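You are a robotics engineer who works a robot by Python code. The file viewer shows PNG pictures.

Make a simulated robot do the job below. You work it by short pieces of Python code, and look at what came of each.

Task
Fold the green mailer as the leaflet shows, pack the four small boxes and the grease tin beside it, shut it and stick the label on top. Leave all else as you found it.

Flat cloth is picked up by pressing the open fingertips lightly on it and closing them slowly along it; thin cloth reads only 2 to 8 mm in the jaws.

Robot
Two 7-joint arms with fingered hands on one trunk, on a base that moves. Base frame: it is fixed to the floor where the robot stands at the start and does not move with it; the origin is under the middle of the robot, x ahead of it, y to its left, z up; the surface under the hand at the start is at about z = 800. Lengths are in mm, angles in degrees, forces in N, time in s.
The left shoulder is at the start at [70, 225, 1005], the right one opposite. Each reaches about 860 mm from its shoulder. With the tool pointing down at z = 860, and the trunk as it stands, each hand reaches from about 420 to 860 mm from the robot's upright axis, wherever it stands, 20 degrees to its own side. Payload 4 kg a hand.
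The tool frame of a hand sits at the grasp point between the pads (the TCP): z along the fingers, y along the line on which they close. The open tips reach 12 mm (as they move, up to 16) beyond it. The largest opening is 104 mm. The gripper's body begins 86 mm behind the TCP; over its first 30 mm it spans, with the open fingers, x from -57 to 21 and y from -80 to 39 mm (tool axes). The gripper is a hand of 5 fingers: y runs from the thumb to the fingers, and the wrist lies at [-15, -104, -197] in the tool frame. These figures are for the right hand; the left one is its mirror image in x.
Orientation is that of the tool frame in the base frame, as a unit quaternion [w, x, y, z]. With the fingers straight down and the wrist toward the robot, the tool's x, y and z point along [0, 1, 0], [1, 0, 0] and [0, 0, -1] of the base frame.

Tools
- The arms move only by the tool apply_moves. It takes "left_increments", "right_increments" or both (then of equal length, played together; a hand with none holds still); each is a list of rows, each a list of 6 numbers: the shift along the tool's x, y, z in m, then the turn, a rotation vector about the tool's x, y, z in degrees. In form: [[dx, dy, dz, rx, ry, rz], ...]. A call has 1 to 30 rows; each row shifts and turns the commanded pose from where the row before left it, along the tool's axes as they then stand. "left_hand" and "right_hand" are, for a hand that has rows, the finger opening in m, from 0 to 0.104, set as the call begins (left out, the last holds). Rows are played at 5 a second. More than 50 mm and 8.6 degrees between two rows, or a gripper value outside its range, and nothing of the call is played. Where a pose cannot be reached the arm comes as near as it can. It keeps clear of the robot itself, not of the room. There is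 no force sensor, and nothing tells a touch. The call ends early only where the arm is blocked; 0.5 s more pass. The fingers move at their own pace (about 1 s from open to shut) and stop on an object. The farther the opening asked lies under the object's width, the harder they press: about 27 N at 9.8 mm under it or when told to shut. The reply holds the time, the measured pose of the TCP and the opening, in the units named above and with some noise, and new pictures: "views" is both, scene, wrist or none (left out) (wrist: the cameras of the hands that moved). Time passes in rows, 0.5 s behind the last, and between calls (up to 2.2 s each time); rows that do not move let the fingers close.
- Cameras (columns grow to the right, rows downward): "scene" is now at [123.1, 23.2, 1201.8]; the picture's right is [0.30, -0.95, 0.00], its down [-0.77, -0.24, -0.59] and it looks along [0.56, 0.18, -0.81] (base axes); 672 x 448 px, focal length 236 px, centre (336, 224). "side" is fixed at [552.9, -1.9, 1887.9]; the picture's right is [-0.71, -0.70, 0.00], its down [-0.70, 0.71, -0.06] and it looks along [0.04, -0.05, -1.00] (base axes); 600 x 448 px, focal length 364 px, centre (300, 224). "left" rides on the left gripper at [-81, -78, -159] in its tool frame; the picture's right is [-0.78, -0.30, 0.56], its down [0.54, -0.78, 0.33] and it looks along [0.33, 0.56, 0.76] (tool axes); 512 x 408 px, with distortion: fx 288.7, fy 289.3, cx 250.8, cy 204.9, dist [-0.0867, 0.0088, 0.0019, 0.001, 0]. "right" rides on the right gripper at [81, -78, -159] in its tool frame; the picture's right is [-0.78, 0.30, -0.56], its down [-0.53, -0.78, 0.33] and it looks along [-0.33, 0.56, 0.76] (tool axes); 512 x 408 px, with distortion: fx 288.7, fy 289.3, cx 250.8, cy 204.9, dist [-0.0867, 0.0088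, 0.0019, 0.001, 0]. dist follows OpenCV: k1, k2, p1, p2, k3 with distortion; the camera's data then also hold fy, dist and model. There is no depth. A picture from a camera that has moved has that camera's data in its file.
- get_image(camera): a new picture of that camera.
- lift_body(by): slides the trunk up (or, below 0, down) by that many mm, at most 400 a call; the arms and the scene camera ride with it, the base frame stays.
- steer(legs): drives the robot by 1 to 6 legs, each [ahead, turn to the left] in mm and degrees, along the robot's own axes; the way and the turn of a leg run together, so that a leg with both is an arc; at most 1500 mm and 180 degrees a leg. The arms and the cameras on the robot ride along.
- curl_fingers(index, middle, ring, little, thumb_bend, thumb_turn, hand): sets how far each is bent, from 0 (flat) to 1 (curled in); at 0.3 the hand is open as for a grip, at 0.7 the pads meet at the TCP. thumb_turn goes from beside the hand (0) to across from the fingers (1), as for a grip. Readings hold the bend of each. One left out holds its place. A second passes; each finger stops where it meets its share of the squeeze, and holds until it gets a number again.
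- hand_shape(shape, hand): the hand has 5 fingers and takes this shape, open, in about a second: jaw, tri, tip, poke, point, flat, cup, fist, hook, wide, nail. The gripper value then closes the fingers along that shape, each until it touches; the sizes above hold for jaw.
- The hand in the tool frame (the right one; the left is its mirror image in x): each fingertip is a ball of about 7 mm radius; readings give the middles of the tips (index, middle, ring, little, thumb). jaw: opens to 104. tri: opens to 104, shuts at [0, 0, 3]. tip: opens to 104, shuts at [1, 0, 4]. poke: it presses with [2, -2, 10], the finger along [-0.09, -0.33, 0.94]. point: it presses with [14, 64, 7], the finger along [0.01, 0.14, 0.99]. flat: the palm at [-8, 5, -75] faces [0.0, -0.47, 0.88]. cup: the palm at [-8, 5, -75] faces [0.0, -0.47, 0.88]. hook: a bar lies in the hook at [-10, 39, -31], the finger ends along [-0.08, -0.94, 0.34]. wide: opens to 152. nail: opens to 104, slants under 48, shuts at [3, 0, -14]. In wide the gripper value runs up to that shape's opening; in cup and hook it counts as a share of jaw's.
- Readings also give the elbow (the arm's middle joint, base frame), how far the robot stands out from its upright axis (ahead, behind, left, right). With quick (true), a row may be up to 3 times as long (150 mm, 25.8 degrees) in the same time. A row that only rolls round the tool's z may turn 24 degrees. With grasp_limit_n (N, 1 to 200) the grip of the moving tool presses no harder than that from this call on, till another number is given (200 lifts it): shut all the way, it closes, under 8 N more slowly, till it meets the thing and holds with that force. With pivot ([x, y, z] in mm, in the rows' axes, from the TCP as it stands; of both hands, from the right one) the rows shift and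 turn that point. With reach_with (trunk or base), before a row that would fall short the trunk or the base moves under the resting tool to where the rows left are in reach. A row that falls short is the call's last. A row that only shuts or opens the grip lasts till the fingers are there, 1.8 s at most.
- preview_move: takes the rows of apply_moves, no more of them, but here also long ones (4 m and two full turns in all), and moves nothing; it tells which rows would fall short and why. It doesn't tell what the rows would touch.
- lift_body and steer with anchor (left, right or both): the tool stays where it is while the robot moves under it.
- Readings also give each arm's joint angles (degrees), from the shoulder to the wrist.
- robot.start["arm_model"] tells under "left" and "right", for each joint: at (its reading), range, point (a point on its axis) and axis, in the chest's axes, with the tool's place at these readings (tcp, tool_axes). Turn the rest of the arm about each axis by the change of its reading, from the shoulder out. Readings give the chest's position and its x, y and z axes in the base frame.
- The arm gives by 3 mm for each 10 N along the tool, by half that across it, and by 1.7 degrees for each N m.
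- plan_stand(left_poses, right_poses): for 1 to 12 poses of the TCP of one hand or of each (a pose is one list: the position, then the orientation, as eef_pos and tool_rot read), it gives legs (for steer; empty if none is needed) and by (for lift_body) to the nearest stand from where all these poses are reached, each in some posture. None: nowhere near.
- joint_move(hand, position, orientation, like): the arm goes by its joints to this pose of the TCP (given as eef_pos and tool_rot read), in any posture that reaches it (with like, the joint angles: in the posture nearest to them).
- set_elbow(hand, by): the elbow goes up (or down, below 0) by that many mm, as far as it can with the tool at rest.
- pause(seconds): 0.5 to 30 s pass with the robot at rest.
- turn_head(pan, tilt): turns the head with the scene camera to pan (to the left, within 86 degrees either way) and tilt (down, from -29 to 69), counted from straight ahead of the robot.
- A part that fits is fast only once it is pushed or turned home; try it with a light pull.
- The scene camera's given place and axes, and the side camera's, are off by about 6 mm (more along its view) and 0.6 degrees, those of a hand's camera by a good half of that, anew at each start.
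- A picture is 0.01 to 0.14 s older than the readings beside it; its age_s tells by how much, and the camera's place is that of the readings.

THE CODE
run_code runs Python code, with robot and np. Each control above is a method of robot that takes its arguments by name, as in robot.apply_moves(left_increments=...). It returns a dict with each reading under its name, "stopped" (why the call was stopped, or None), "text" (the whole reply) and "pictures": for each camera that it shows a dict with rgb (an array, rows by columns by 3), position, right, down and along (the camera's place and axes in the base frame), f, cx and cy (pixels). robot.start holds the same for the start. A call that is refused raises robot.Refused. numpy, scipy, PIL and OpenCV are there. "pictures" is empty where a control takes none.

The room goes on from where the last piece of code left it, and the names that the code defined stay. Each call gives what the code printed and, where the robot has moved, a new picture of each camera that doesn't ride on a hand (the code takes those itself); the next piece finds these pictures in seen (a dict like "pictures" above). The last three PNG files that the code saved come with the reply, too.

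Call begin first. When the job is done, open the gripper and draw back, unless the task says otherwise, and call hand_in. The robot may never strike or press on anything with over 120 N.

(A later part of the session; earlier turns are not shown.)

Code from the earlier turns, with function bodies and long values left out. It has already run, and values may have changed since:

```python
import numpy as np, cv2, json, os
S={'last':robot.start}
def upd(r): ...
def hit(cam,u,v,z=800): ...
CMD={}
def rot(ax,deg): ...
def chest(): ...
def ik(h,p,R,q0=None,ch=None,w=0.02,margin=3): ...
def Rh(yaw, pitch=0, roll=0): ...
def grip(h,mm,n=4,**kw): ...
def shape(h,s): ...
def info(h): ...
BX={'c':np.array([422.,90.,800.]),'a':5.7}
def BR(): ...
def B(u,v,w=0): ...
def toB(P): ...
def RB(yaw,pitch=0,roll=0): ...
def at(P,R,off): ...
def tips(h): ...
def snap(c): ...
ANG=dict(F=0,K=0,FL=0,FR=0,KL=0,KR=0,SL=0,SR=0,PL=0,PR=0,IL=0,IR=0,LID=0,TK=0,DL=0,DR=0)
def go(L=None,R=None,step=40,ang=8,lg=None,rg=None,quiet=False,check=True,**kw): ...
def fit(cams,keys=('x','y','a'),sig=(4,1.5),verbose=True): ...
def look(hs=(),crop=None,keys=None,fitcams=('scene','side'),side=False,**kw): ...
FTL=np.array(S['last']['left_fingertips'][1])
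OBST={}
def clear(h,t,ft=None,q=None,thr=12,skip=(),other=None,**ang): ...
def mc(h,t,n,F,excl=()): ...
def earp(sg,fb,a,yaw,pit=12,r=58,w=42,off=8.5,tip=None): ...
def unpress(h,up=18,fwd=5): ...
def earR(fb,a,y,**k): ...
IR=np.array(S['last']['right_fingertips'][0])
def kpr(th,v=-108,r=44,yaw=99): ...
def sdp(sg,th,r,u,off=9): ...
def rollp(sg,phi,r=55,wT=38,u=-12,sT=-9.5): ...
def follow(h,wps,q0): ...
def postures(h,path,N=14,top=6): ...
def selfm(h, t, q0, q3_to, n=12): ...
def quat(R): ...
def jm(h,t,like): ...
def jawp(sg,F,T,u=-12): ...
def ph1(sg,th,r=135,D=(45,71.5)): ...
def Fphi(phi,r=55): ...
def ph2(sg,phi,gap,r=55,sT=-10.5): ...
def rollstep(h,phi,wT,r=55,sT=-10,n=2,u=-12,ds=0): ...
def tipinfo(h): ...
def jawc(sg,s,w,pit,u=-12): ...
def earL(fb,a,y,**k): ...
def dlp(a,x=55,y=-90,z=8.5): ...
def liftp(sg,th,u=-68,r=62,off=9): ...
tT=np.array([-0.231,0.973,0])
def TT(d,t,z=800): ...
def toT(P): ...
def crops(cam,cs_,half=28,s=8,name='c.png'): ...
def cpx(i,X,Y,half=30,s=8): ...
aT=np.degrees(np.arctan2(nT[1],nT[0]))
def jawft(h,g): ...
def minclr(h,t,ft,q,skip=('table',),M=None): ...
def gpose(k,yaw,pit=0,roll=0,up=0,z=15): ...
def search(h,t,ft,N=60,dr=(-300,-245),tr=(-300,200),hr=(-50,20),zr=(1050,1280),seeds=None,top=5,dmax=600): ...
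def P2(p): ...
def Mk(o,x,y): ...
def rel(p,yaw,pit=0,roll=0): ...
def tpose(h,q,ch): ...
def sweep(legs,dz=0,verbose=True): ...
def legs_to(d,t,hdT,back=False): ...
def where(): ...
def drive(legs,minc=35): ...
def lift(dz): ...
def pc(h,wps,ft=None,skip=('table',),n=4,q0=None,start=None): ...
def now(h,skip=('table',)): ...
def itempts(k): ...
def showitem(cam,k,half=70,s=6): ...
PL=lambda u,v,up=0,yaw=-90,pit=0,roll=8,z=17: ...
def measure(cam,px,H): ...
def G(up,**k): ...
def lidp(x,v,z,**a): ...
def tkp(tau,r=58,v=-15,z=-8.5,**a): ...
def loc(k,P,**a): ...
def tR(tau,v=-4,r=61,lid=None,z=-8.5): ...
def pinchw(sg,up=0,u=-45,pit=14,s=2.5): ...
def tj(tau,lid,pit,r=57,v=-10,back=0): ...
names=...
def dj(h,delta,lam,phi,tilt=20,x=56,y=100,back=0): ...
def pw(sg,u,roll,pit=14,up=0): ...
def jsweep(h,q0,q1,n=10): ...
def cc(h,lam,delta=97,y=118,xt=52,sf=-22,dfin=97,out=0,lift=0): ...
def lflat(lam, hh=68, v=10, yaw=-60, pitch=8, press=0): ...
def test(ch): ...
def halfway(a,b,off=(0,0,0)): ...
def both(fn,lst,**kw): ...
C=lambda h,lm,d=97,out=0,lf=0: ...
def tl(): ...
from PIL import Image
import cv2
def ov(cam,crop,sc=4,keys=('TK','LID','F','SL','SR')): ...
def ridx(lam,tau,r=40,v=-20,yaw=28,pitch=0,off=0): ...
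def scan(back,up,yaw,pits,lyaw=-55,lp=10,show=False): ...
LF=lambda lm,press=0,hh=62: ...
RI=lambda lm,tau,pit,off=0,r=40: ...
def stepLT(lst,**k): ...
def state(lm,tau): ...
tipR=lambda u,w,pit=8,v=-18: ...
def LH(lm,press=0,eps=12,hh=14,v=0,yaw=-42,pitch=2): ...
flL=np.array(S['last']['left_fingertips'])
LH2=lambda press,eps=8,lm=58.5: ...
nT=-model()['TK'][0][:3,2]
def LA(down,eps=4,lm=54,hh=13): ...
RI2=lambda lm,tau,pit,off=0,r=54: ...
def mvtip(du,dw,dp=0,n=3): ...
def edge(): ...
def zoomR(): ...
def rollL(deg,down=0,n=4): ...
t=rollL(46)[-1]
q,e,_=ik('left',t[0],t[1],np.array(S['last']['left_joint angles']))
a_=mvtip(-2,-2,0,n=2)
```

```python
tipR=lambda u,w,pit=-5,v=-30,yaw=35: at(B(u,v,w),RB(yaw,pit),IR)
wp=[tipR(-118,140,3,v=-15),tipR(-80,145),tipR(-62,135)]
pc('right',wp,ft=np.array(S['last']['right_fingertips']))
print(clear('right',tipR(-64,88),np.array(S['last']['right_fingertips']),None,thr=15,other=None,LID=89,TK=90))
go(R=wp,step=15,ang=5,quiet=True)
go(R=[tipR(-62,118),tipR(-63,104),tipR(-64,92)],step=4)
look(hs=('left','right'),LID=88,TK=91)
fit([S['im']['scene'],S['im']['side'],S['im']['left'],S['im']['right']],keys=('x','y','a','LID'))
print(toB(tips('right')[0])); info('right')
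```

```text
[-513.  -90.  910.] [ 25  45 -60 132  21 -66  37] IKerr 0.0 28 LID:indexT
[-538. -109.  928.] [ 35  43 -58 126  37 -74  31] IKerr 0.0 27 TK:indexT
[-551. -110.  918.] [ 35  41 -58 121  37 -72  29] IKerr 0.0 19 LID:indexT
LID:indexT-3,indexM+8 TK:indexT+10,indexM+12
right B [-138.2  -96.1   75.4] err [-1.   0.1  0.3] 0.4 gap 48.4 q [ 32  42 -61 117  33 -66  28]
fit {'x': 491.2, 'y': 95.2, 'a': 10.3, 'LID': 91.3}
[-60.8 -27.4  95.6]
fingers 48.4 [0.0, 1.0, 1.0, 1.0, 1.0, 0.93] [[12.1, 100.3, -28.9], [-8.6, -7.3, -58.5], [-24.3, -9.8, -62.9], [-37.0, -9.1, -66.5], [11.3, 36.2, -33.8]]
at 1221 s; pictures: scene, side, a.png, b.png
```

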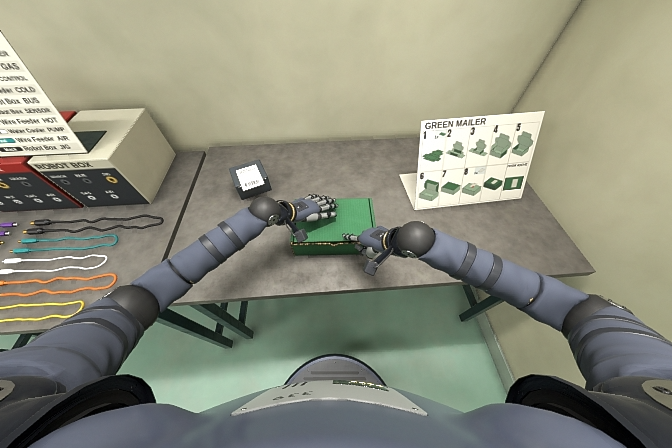

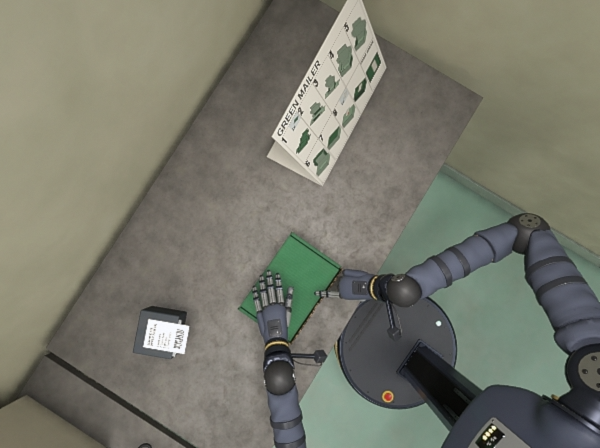

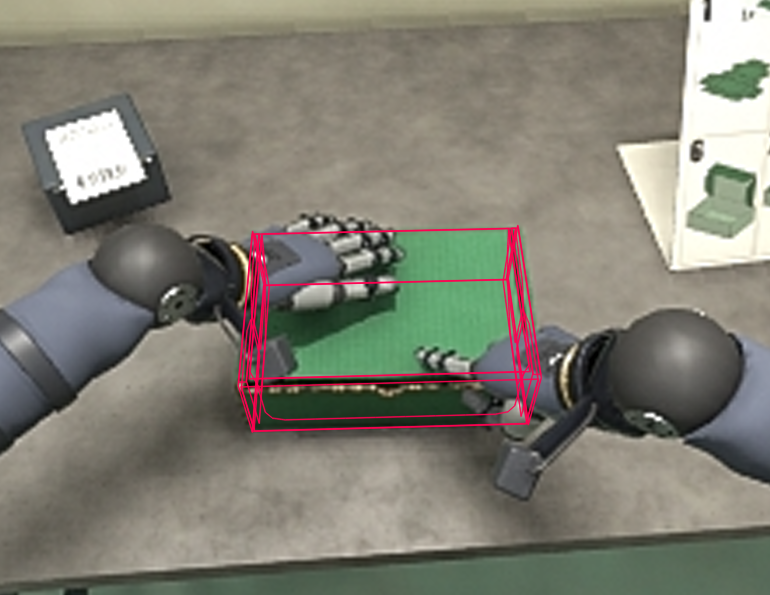

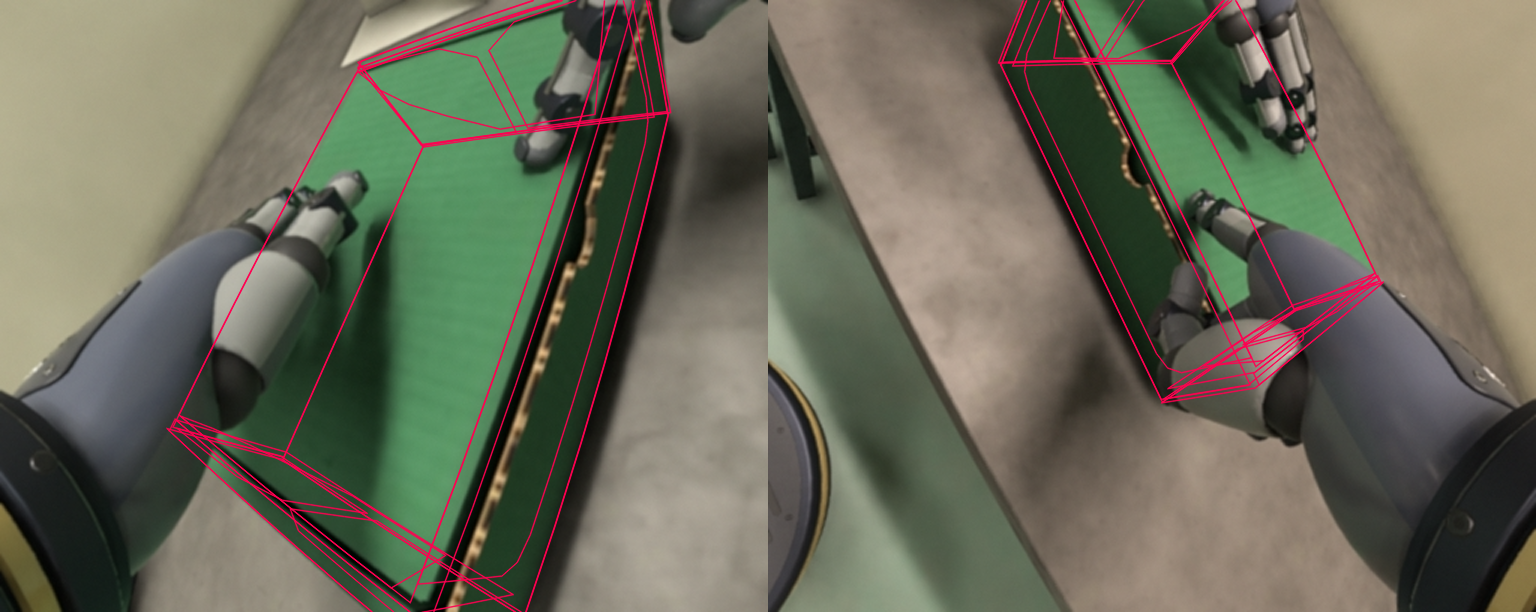

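```python
for w_ in (87,83):
    go(R=[tipR(-64,w_)],step=2)
    print(toB(tips('right')[0])); info('right')
look(hs=('left','right'),LID=90,TK=90)
def raw(names,fn='c.png',gain=1.4,sc=1.5):
    Image.fromarray(np.hstack([np.clip(np.array(Image.fromarray(S['im'][n]['rgb']).resize((int(512*sc),int(408*sc)),Image.BICUBIC))*gain,0,255).astype(np.uint8) for n in names])).save(fn)
raw(('left','right'))
```

```text
right B [-137.2  -96.4   70.7] err [-0.  -0.1  0.6] 0.4 gap 48.1 q [ 31  41 -61 117  32 -66  28]
[-61.3 -28.1  90.5]
fingers 48.1 [0.0, 1.0, 1.0, 1.0, 1.0, 0.93] [[11.8, 99.3, -28.6], [-8.6, -7.3, -58.5], [-24.3, -9.8, -62.9], [-37.0, -9.1, -66.5], [11.3, 36.2, -33.8]]
right B [-137.1  -95.8   68.8] err [0.1 0.5 2.7] 0.5 gap 44.9 q [ 31  41 -61 117  32 -65  28]
[-64.2 -30.9  84.7]
fingers 44.9 [0.01, 1.0, 1.0, 1.0, 1.0, 0.93] [[11.1, 95.4, -23.4], [-8.6, -7.3, -58.5], [-24.3, -9.8, -62.9], [-37.0, -9.1, -66.5], [11.3, 36.2, -33.8]]
at 1223 s; pictures: scene, side, a.png, b.png, c.png
```

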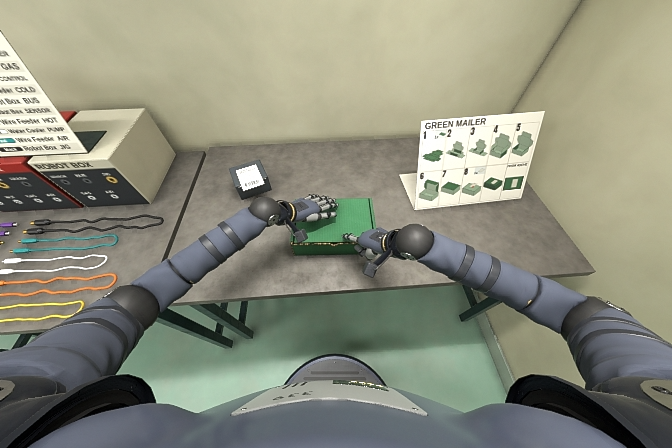

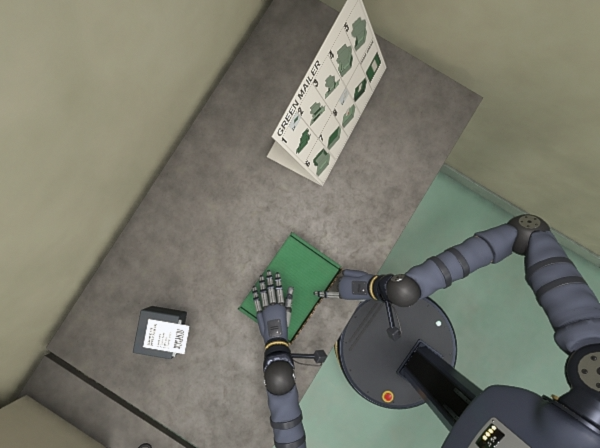

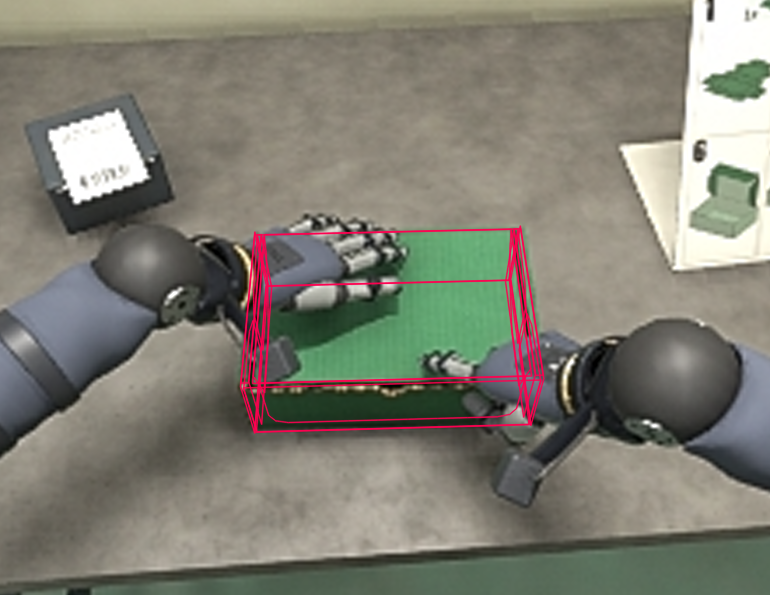

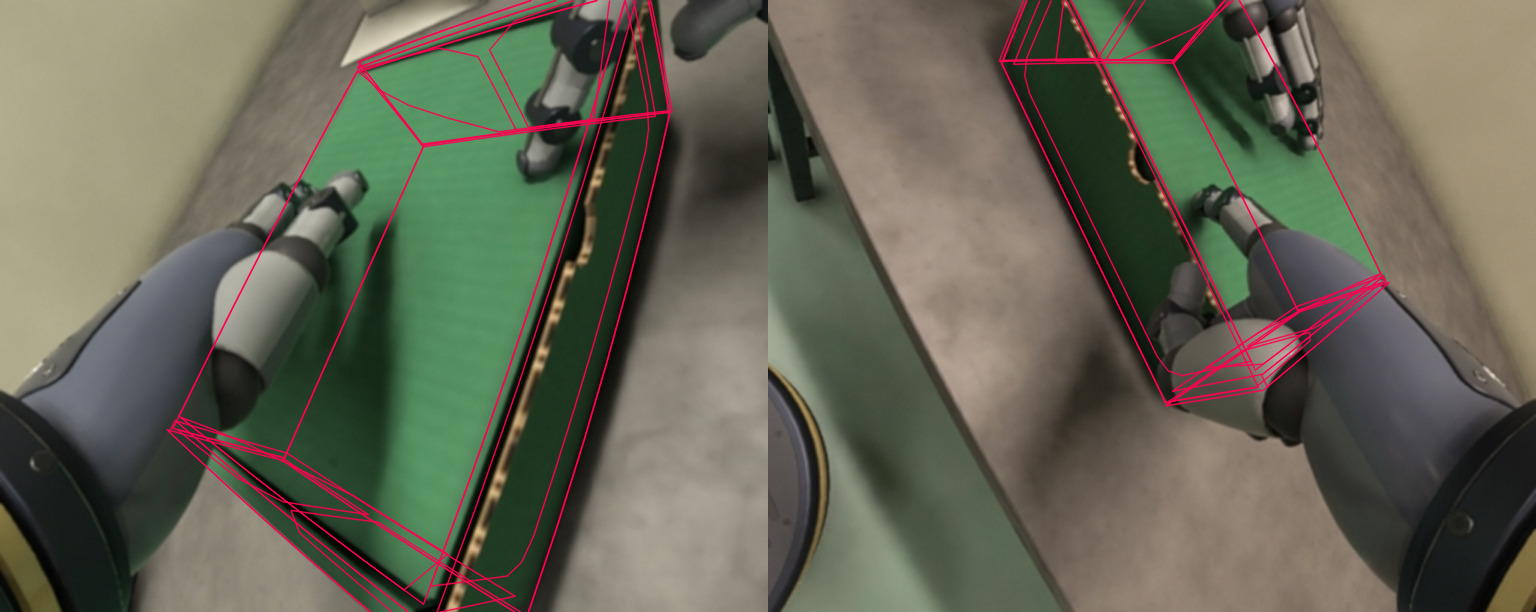

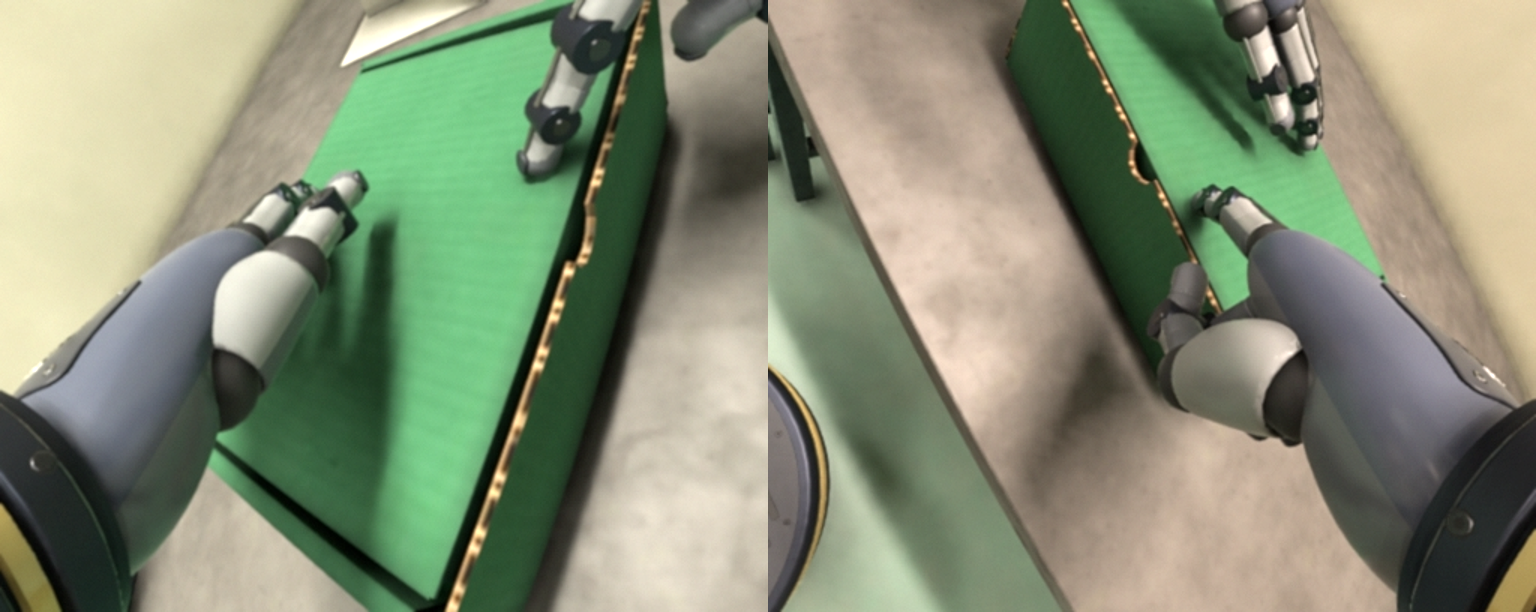

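```python
go(R=[tipR(-64,92),tipR(-66,112),tipR(-72,135)],step=5,quiet=True)
pL,RL=CMD['left']
go(L=[(pL+np.array([0,0,16.]),RL),(pL+np.array([0,0,50.]),RL)],step=6,quiet=True)
upd(robot.pause(seconds=3))
look(hs=('left','right'),LID=89,TK=90)
fit([S['im']['scene'],S['im']['side'],S['im']['left'],S['im']['right']],keys=('x','y','a','LID'))
raw(('left','right'))
```

```text
fit {'x': 493.1, 'y': 96.0, 'a': 9.7, 'LID': 89.0}
at 1232 s; pictures: scene, side, a.png, b.png, c.png
```

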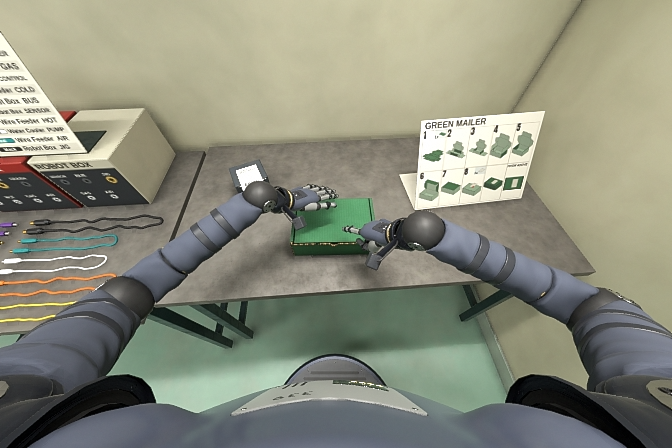

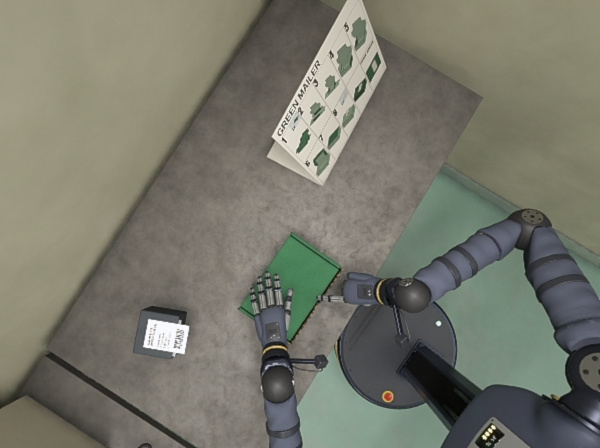

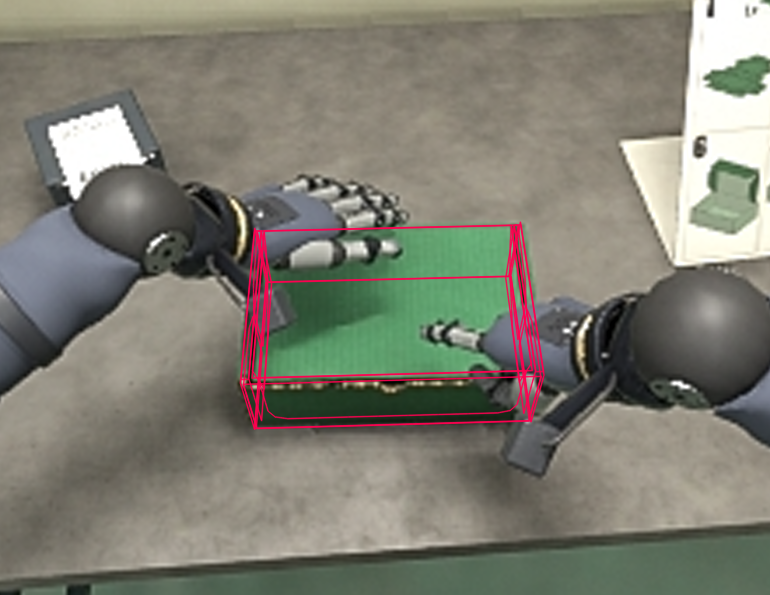

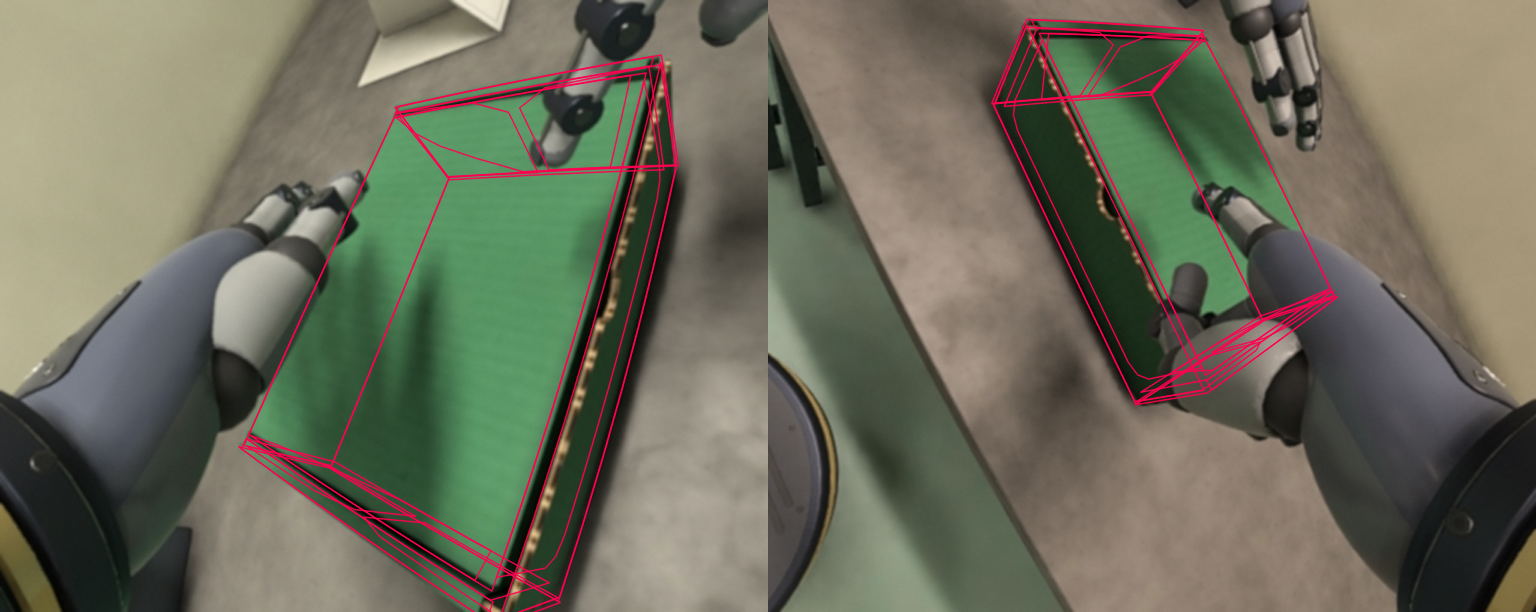

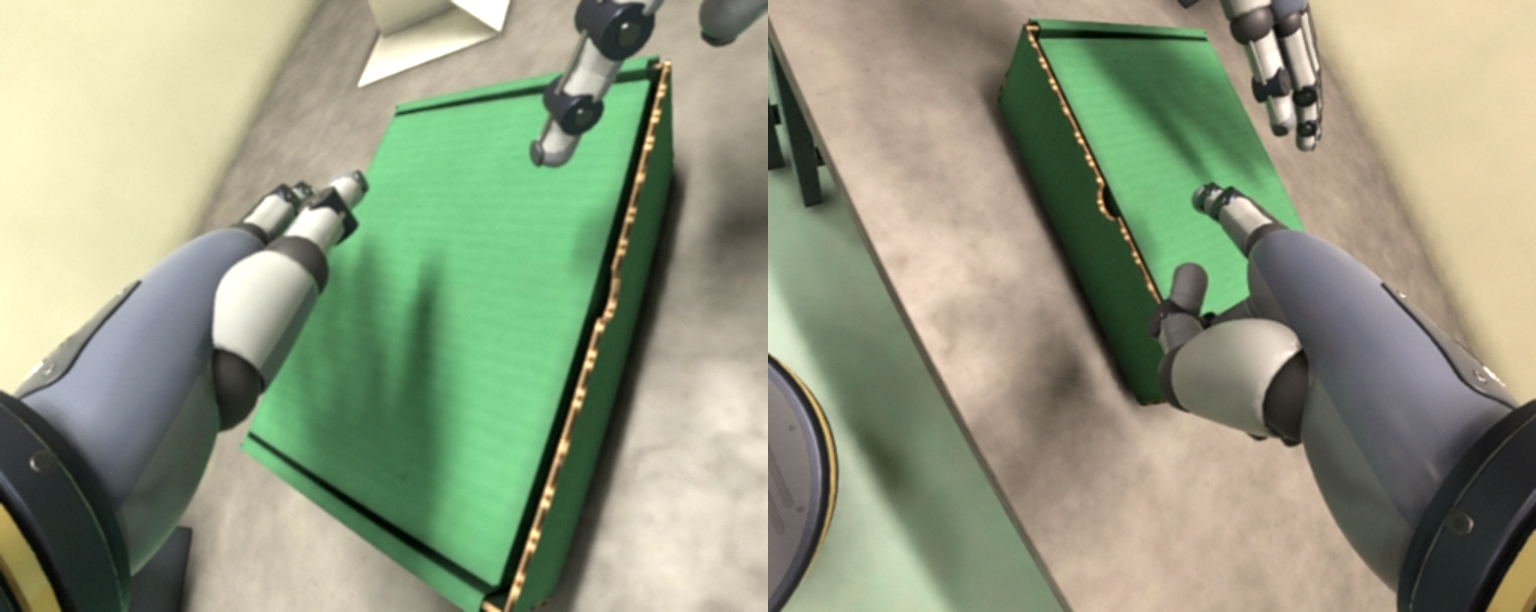

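```python
print({k:(np.round(toT(v[0][:3,3])),v[1]) for k,v in OBST.items()})
CAMP={'left':np.array([-81,-78,-159.]),'right':np.array([81,-78,-159.])}
CAMR={'left':np.array([[-0.78,-0.30,0.56],[0.54,-0.78,0.33],[0.33,0.56,0.76]]),'right':np.array([[-0.78,0.30,-0.56],[-0.53,-0.78,0.33],[-0.33,0.56,0.76]])}
def aim(h,target,dist,R,px=None):
    if px is None: px=(200,130) if h=='right' else (310,130)
    d=CAMR[h].T@np.array([(px[0]-250.8)/288.7,(px[1]-204.9)/289.3,1]); d/=np.linalg.norm(d)
    return (np.array(target,float)-R@(CAMP[h]+d*dist),R)
qr=np.array(S['last']['right_joint angles']); ftR=np.array(S['last']['right_fingertips'])
tg=TT(305,-660,875)
for yaw,pit,dist in ((-40,20,330),(-50,15,330),(-55,10,350),(-45,10,400)):
    t=aim('right',tg,dist,Rh(yaw,pit)); q,e,_=ik('right',t[0],t[1],qr)
    print(yaw,pit,dist,toT(t[0]).round(),q.round(),round(e,1),minclr('right',t,ftR,q,skip=()))
LN=np.array([594.3,395.,874.]); LH_=35.1
ql=np.array(S['last']['left_joint angles'])
for pit,back,up in ((60,70,30),(55,60,40)):
    R=Rh(LH_,pit); t=(LN-np.array([np.cos(np.radians(LH_)),np.sin(np.radians(LH_)),0])*back+np.array([0,0,up]),R)
    q,e,_=ik('left',t[0],t[1],ql); print(pit,toT(t[0]).round(),q.round(),round(e,1),minclr('left',t,jawft('left',40),q,skip=()))
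```

```text
{'table': (array([-480.,  361.,  799.]), [(-320, 0), (1180, 0), (1180, 715), (-320, 715)]), 'leaflet': (array([-712., -330.,  800.]), [(0, 0), (415, 0), (415, 303), (0, 303)]), 'leafbase': (array([-712., -330.,  802.]), [(0, 0), (415, 0), (415, 186), (0, 186)]), 'prTop': (array([-785.,  206.,  871.]), [(0, -25), (120, -25), (120, 108), (0, 108)]), 'prFront': (array([-785.,  206.,  801.]), [(0, 0), (120, 0), (120, 90), (0, 90)]), 'prSide': (array([-785.,  206.,  801.]), [(0, 0), (108, 0), (108, 90), (0, 90)]), 'wallB': (array([-1046.,  -900.,     0.]), [(0, 0), (3000, 0), (3000, 2500), (0, 2500)]), 'wallR': (array([ 494., -825.,    0.]), [(0, 0), (2300, 0), (2300, 2500), (0, 2500)]), 'rbSide': (array([-731.,  595.,  800.]), [(0, 0), (340, 0), (340, 215), (0, 215)]), 'rbFront': (array([-731.,  595.,  800.]), [(0, 0), (800, 0), (800, 215), (0, 215)]), 'sign': (array([-753.,  690.,  950.]), [(0, 0), (700, 0), (700, 400), (0, 400)]), 'nbT': (array([-441.,  511.,  815.]), [(0, 0), (760, 0), (760, 1200), (0, 1200)])}
-40 20 330 [  67. -534. 1337.] [  60.  144. -144.    5.    2.   97.   95.] 104.9 (225.2992510238268, 'wallR:forearm')
-50 15 330 [  54. -512. 1351.] [  58.  144. -144.    5.   -2.   99.  104.] 97.0 (224.27068700273492, 'wallR:forearm')
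-55 10 350 [  50. -490. 1377.] [  54.  144. -144.    5.   -6.  102.  108.] 96.1 (222.88680372118586, 'wallR:forearm')
-45 10 400 [  79. -478. 1407.] [  53.  144. -144.    5.  -11.  101.   97.] 114.2 (222.29980685304434, 'wallR:forearm')
60 [-702.  221.  904.] [ 23.  24. -52.  77. -70. -68. 108.] 0.1 (7.668202715508073, 'LID:cam')
55 [-708.  225.  914.] [ 23.  25. -48.  81. -63. -65. 101.] 0.1 (29.058631635890308, 'SL:wrist')
at 1232 s; pictures: none, as the robot has not moved
```

```python
import types
def allnames(c):
    s=set(c.co_names)
    for k in c.co_consts:
        if isinstance(k,types.CodeType): s|=allnames(k)
    return s
mine={'nT','nrm','C','X','L','t','p','q','both','tl','state','edge','raw','ov','seq','mid','fold','path','pre','LF','RI','LH','LA','cc','dj','pw','test','scan','aim','GAP','SGN','hw','lam','im','key','sg','d','r','c','o','f','n','k','names','route','w1','w3','w4','pL','RL','pR','RR','M_','R','tg','LN','ql','qr','ch','e','a_','wp','flL','cp0','cR0','CAMP','CAMR','halfway','jsweep','up1','up2','up3','l1','l2','r1','r2','L_','R_','tipR','rollL','mvtip','zoomR','lflat','ridx'}
for n_ in names+['toT','TT','hand_spheres','chest','polydist','dense','rows_for','show','resync']:
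    f_=globals().get(n_)
    if isinstance(f_,types.FunctionType):
        x=allnames(f_.__code__)&mine
        if x: print(n_,x)
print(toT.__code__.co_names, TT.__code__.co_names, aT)
```

```text
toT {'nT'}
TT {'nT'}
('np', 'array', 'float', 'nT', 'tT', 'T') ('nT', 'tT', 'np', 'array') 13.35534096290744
at 1232 s; pictures: none, as the robot has not moved
```

```python
print(tT, nT)
nT=np.array([np.cos(np.radians(aT)),np.sin(np.radians(aT)),0])[:len(tT)]
print(nT, toT(LN), toT(BX['c']), toT(chest()[0]))
tg=TT(305,-660,875)
for yaw,pit,dist in ((-40,20,330),(-50,15,330),(-55,10,350),(-45,10,400),(-35,30,300)):
    t=aim('right',tg,dist,Rh(yaw,pit)); q,e,_=ik('right',t[0],t[1],qr)
    print(yaw,pit,dist,toT(t[0]).round(),q.round(),round(e,1),minclr('right',t,ftR,q,skip=()))
```

```text
[-0.2  1.   0. ] [-0.7 -0.1  0.7]
[1.  0.2 0. ] [374.2 247.1 874. ] [206.7 -20.5 800. ] [-356.6   24.  1283.1]
-40 20 330 [ 156. -566.  904.] [ 20.  59. -35.  90.   2. -64.  86.] 0.0 (134.234235677152, 'table:ringP')
-50 15 330 [ 176. -544.  919.] [ 31.  53. -39.  86.   7. -78.  85.] 0.0 (133.9102925635926, 'leaflet:indexT')
-55 10 350 [ 183. -522.  945.] [ 37.  51. -39.  86.  13. -87.  84.] 0.0 (140.1819661219524, 'leaflet:indexT')
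-45 10 400 [ 143. -510.  975.] [ 29.  62. -35. 102.  19. -84.  82.] 0.0 (178.16382590672438, 'leaflet:indexT')
-35 30 300 [ 164. -600.  866.] [ 15.  55. -33.  79. -18. -49.  95.] 0.0 (94.66016366311577, 'table:ringP')
at 1232 s; pictures: none, as the robot has not moved
```

```python
def hd(a): return np.array([np.cos(np.radians(a)),np.sin(np.radians(a)),0])
UP=np.array([0,0,1.])
pL,RL=CMD['left']; pR,RR=CMD['right']
vL=(LN-hd(10)*85+UP*55,Rh(10,45))
Lw=[(pL+UP*50+BR()@np.array([-10,20,0]),RL),halfway((pL+UP*60,RL),vL,(-20,20,25)),vL]
vR=aim('right',tg,310,Rh(-40,20))
Rw=[(pR+UP*30+BR()@np.array([-10,-30,0]),RR),halfway((pR+UP*30,RR),vR,(0,0,20)),vR]
pc('left',Lw,skip=()); pc('right',Rw,skip=())
go(L=Lw,R=Rw,step=35,ang=8)
shape('left','jaw'); grip('left',40,n=3)
for c_ in ('left','right','scene','side'): S['im'][c_]=snap(c_)
raw(('left','right'),gain=1.0,sc=1.6)
```

```text
[195.  64. 951.] [ 38  35 -48 104  48 -62   6] IKerr 0.0 54 LID:middleT
[228. 169. 970.] [ 16  43 -30 114  21 -44  24] IKerr 0.0 105 LID:middleT
[289. 252. 929.] [  2  18  -5  98 -12 -18  30] IKerr 0.0 100 SL:cam
[  43. -138.  948.] [ 35  49 -55 129  42 -73  30] IKerr 0.0 52 LID:indexT
[ 110. -345.  942.] [ 22  66 -42 121  21 -64  60] IKerr 0.0 76 PR:indexT
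[ 165. -581.  895.] [ 21  57 -35  85   2 -60  84] IKerr 0.0 125 table:ringP
left B [ 64.6 276.1 128.5] err [-0.7 -1.  -0.5] 0.3 gap 96.1 q [  2  20  -7  98 -15 -18  36]
right B [  -4.8 -561.3   94.5] err [ 1.   0.4 -0.6] 0.4 gap 45.7 q [ 21  57 -34  84   2 -60  84]
at 1240 s; pictures: scene, side, c.png
```

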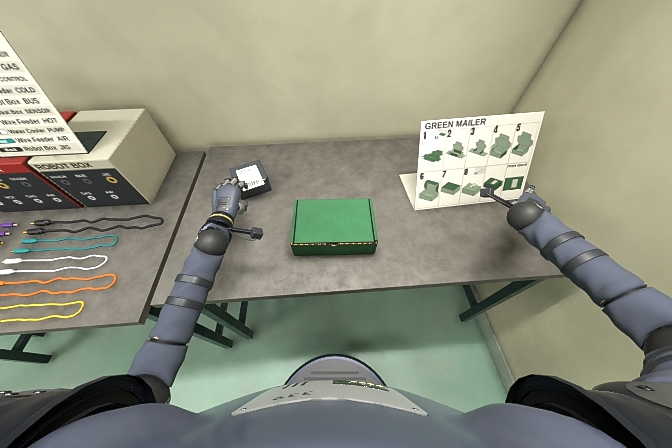

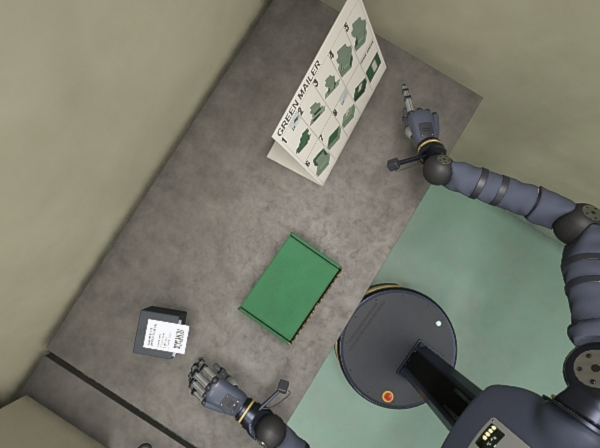

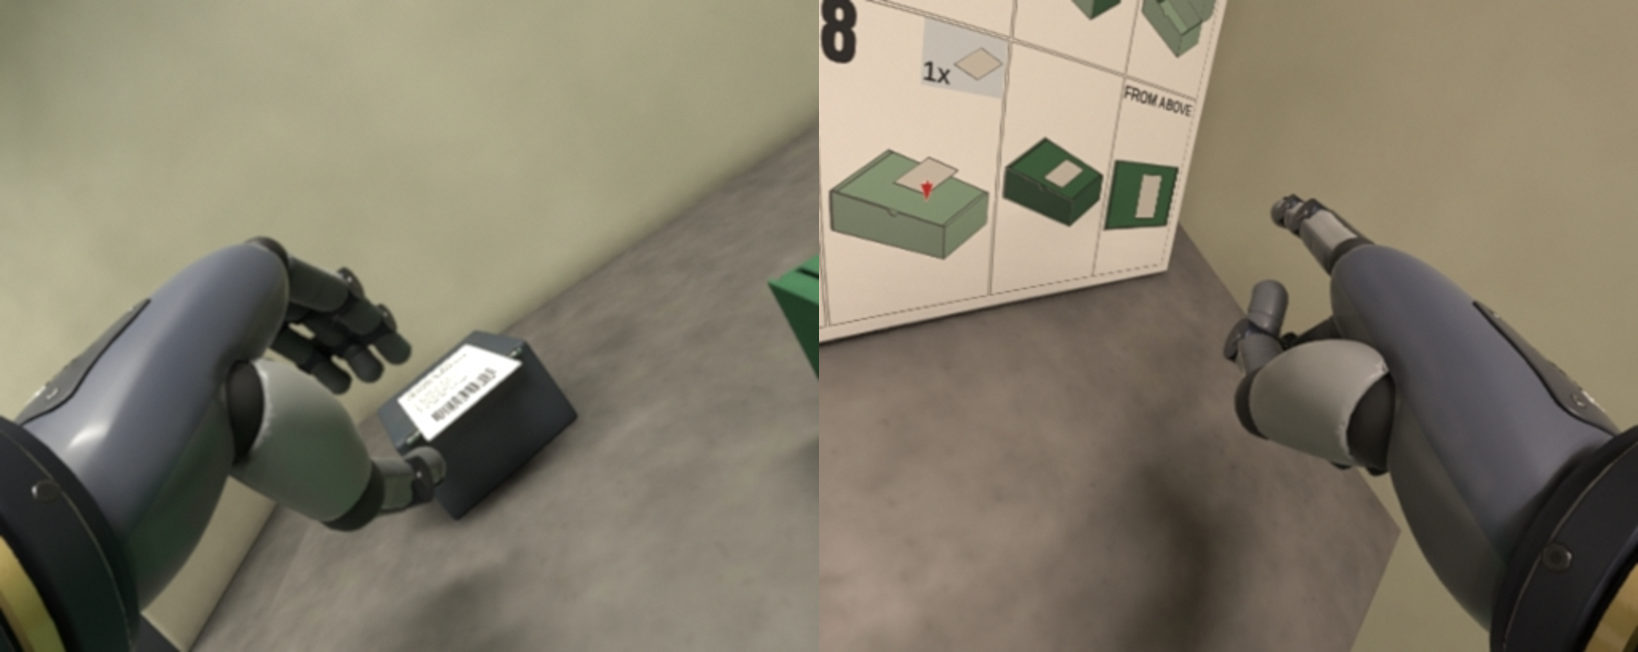

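```python
Image.fromarray(S['im']['right']['rgb'][80:160,105:235]).resize((1300,800),Image.BICUBIC).save('a.png')
Image.fromarray(np.clip(S['im']['left']['rgb'][195:335,220:375]*1.5,0,255).astype(np.uint8)).resize((1240,1120),Image.BICUBIC).save('b.png')
```

```text
at 1240 s; pictures: a.png, b.png
```

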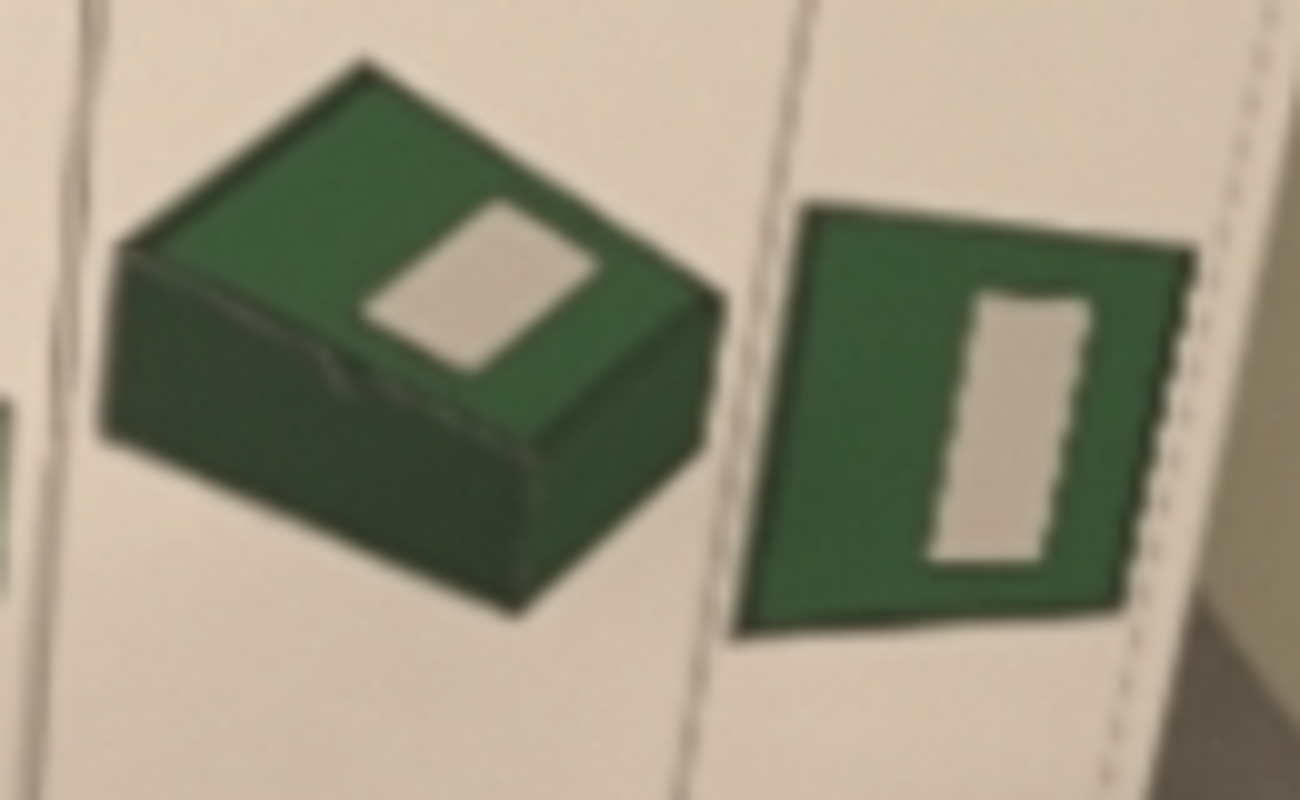

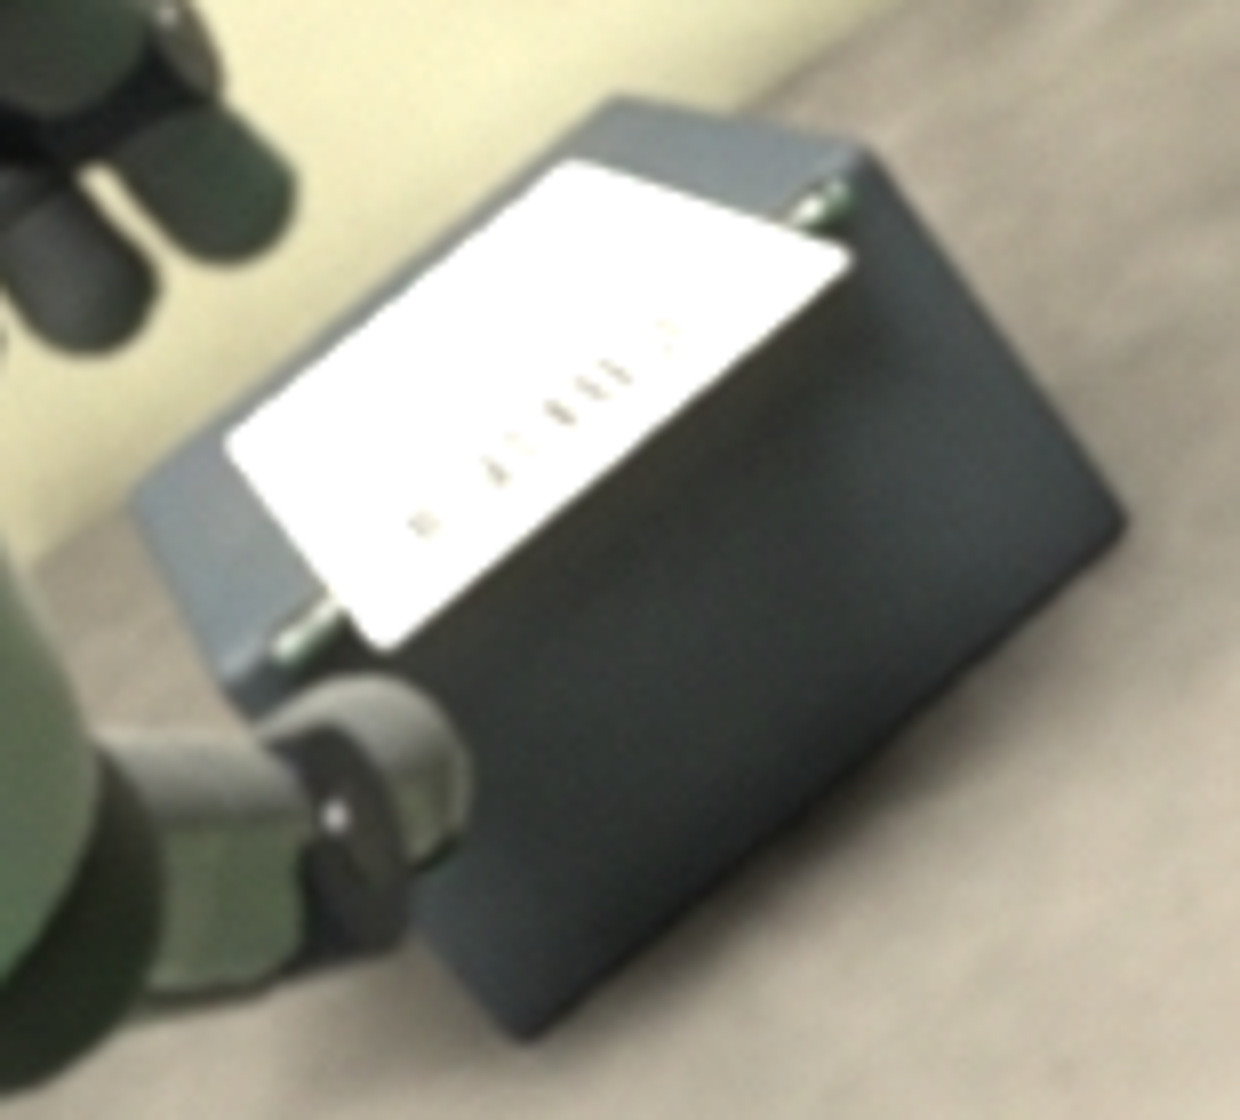

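```python
Hh=cv2.getPerspectiveTransform(np.float32([[803,200],[1200,248],[1124,611],[729,641]]),np.float32([[128,85.5],[-128,85.5],[-128,-85.5],[128,-85.5]]))
lab=cv2.perspectiveTransform(np.float32([[[979,291],[1093,300],[1042,563],[926,561]]]),Hh)[0]; print(lab, lab.mean(0))
Hh=cv2.getPerspectiveTransform(np.float32([[365,55],[728,293],[535,462],[113,245]]),np.float32([[128,85.5],[-128,85.5],[-128,-85.5],[128,-85.5]]))
lab=cv2.perspectiveTransform(np.float32([[[498,198],[603,264],[469,376],[357,311]]]),Hh)[0]; print(lab, lab.mean(0))
Image.fromarray(S['im']['side']['rgb'][295:370,125:200]).resize((900,900),Image.BICUBIC).save('a.png')
Image.fromarray(S['im']['scene']['rgb'][150:210,220:280]).resize((900,900),Image.BICUBIC).save('b.png')
camL=S['im']['left']
pxL={'NL':(383,652),'NR':(853,259),'FR':(572,157),'FL':(223,443)}
pxL={k:(220+v[0]/8-0.5,195+v[1]/8-0.5) for k,v in pxL.items()}
for z in (870,874,878):
    P_={k:hit(camL,*v,z) for k,v in pxL.items()}
    print(z,{k:v[:2].round(1).tolist() for k,v in P_.items()},np.linalg.norm(P_['NL']-P_['NR']).round(1),np.linalg.norm(P_['FL']-P_['FR']).round(1),np.linalg.norm(P_['NL']-P_['FL']).round(1))
```

```text
[[ 18.8  57.6]
 [-57.5  58. ]
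 [-58.6 -60. ]
 [ 20.3 -56.6]] [-19.2  -0.2]
[[ 18.4  55.1]
 [-56.1  55.1]
 [-55.5 -55. ]
 [ 18.9 -52.4]] [-18.6   0.7]
870 {'NL': [577.5, 427.1], 'NR': [622.8, 363.9], 'FR': [725.3, 433.1], 'FL': [677.6, 498.2]} 77.7 80.7 122.7
874 {'NL': [569.4, 421.2], 'NR': [613.0, 360.4], 'FR': [711.7, 427.0], 'FL': [665.7, 489.7]} 74.9 77.8 118.2
878 {'NL': [561.2, 415.4], 'NR': [603.1, 356.8], 'FR': [698.1, 420.9], 'FL': [653.9, 481.2]} 72.0 74.8 113.7
at 1240 s; pictures: a.png, b.png
```

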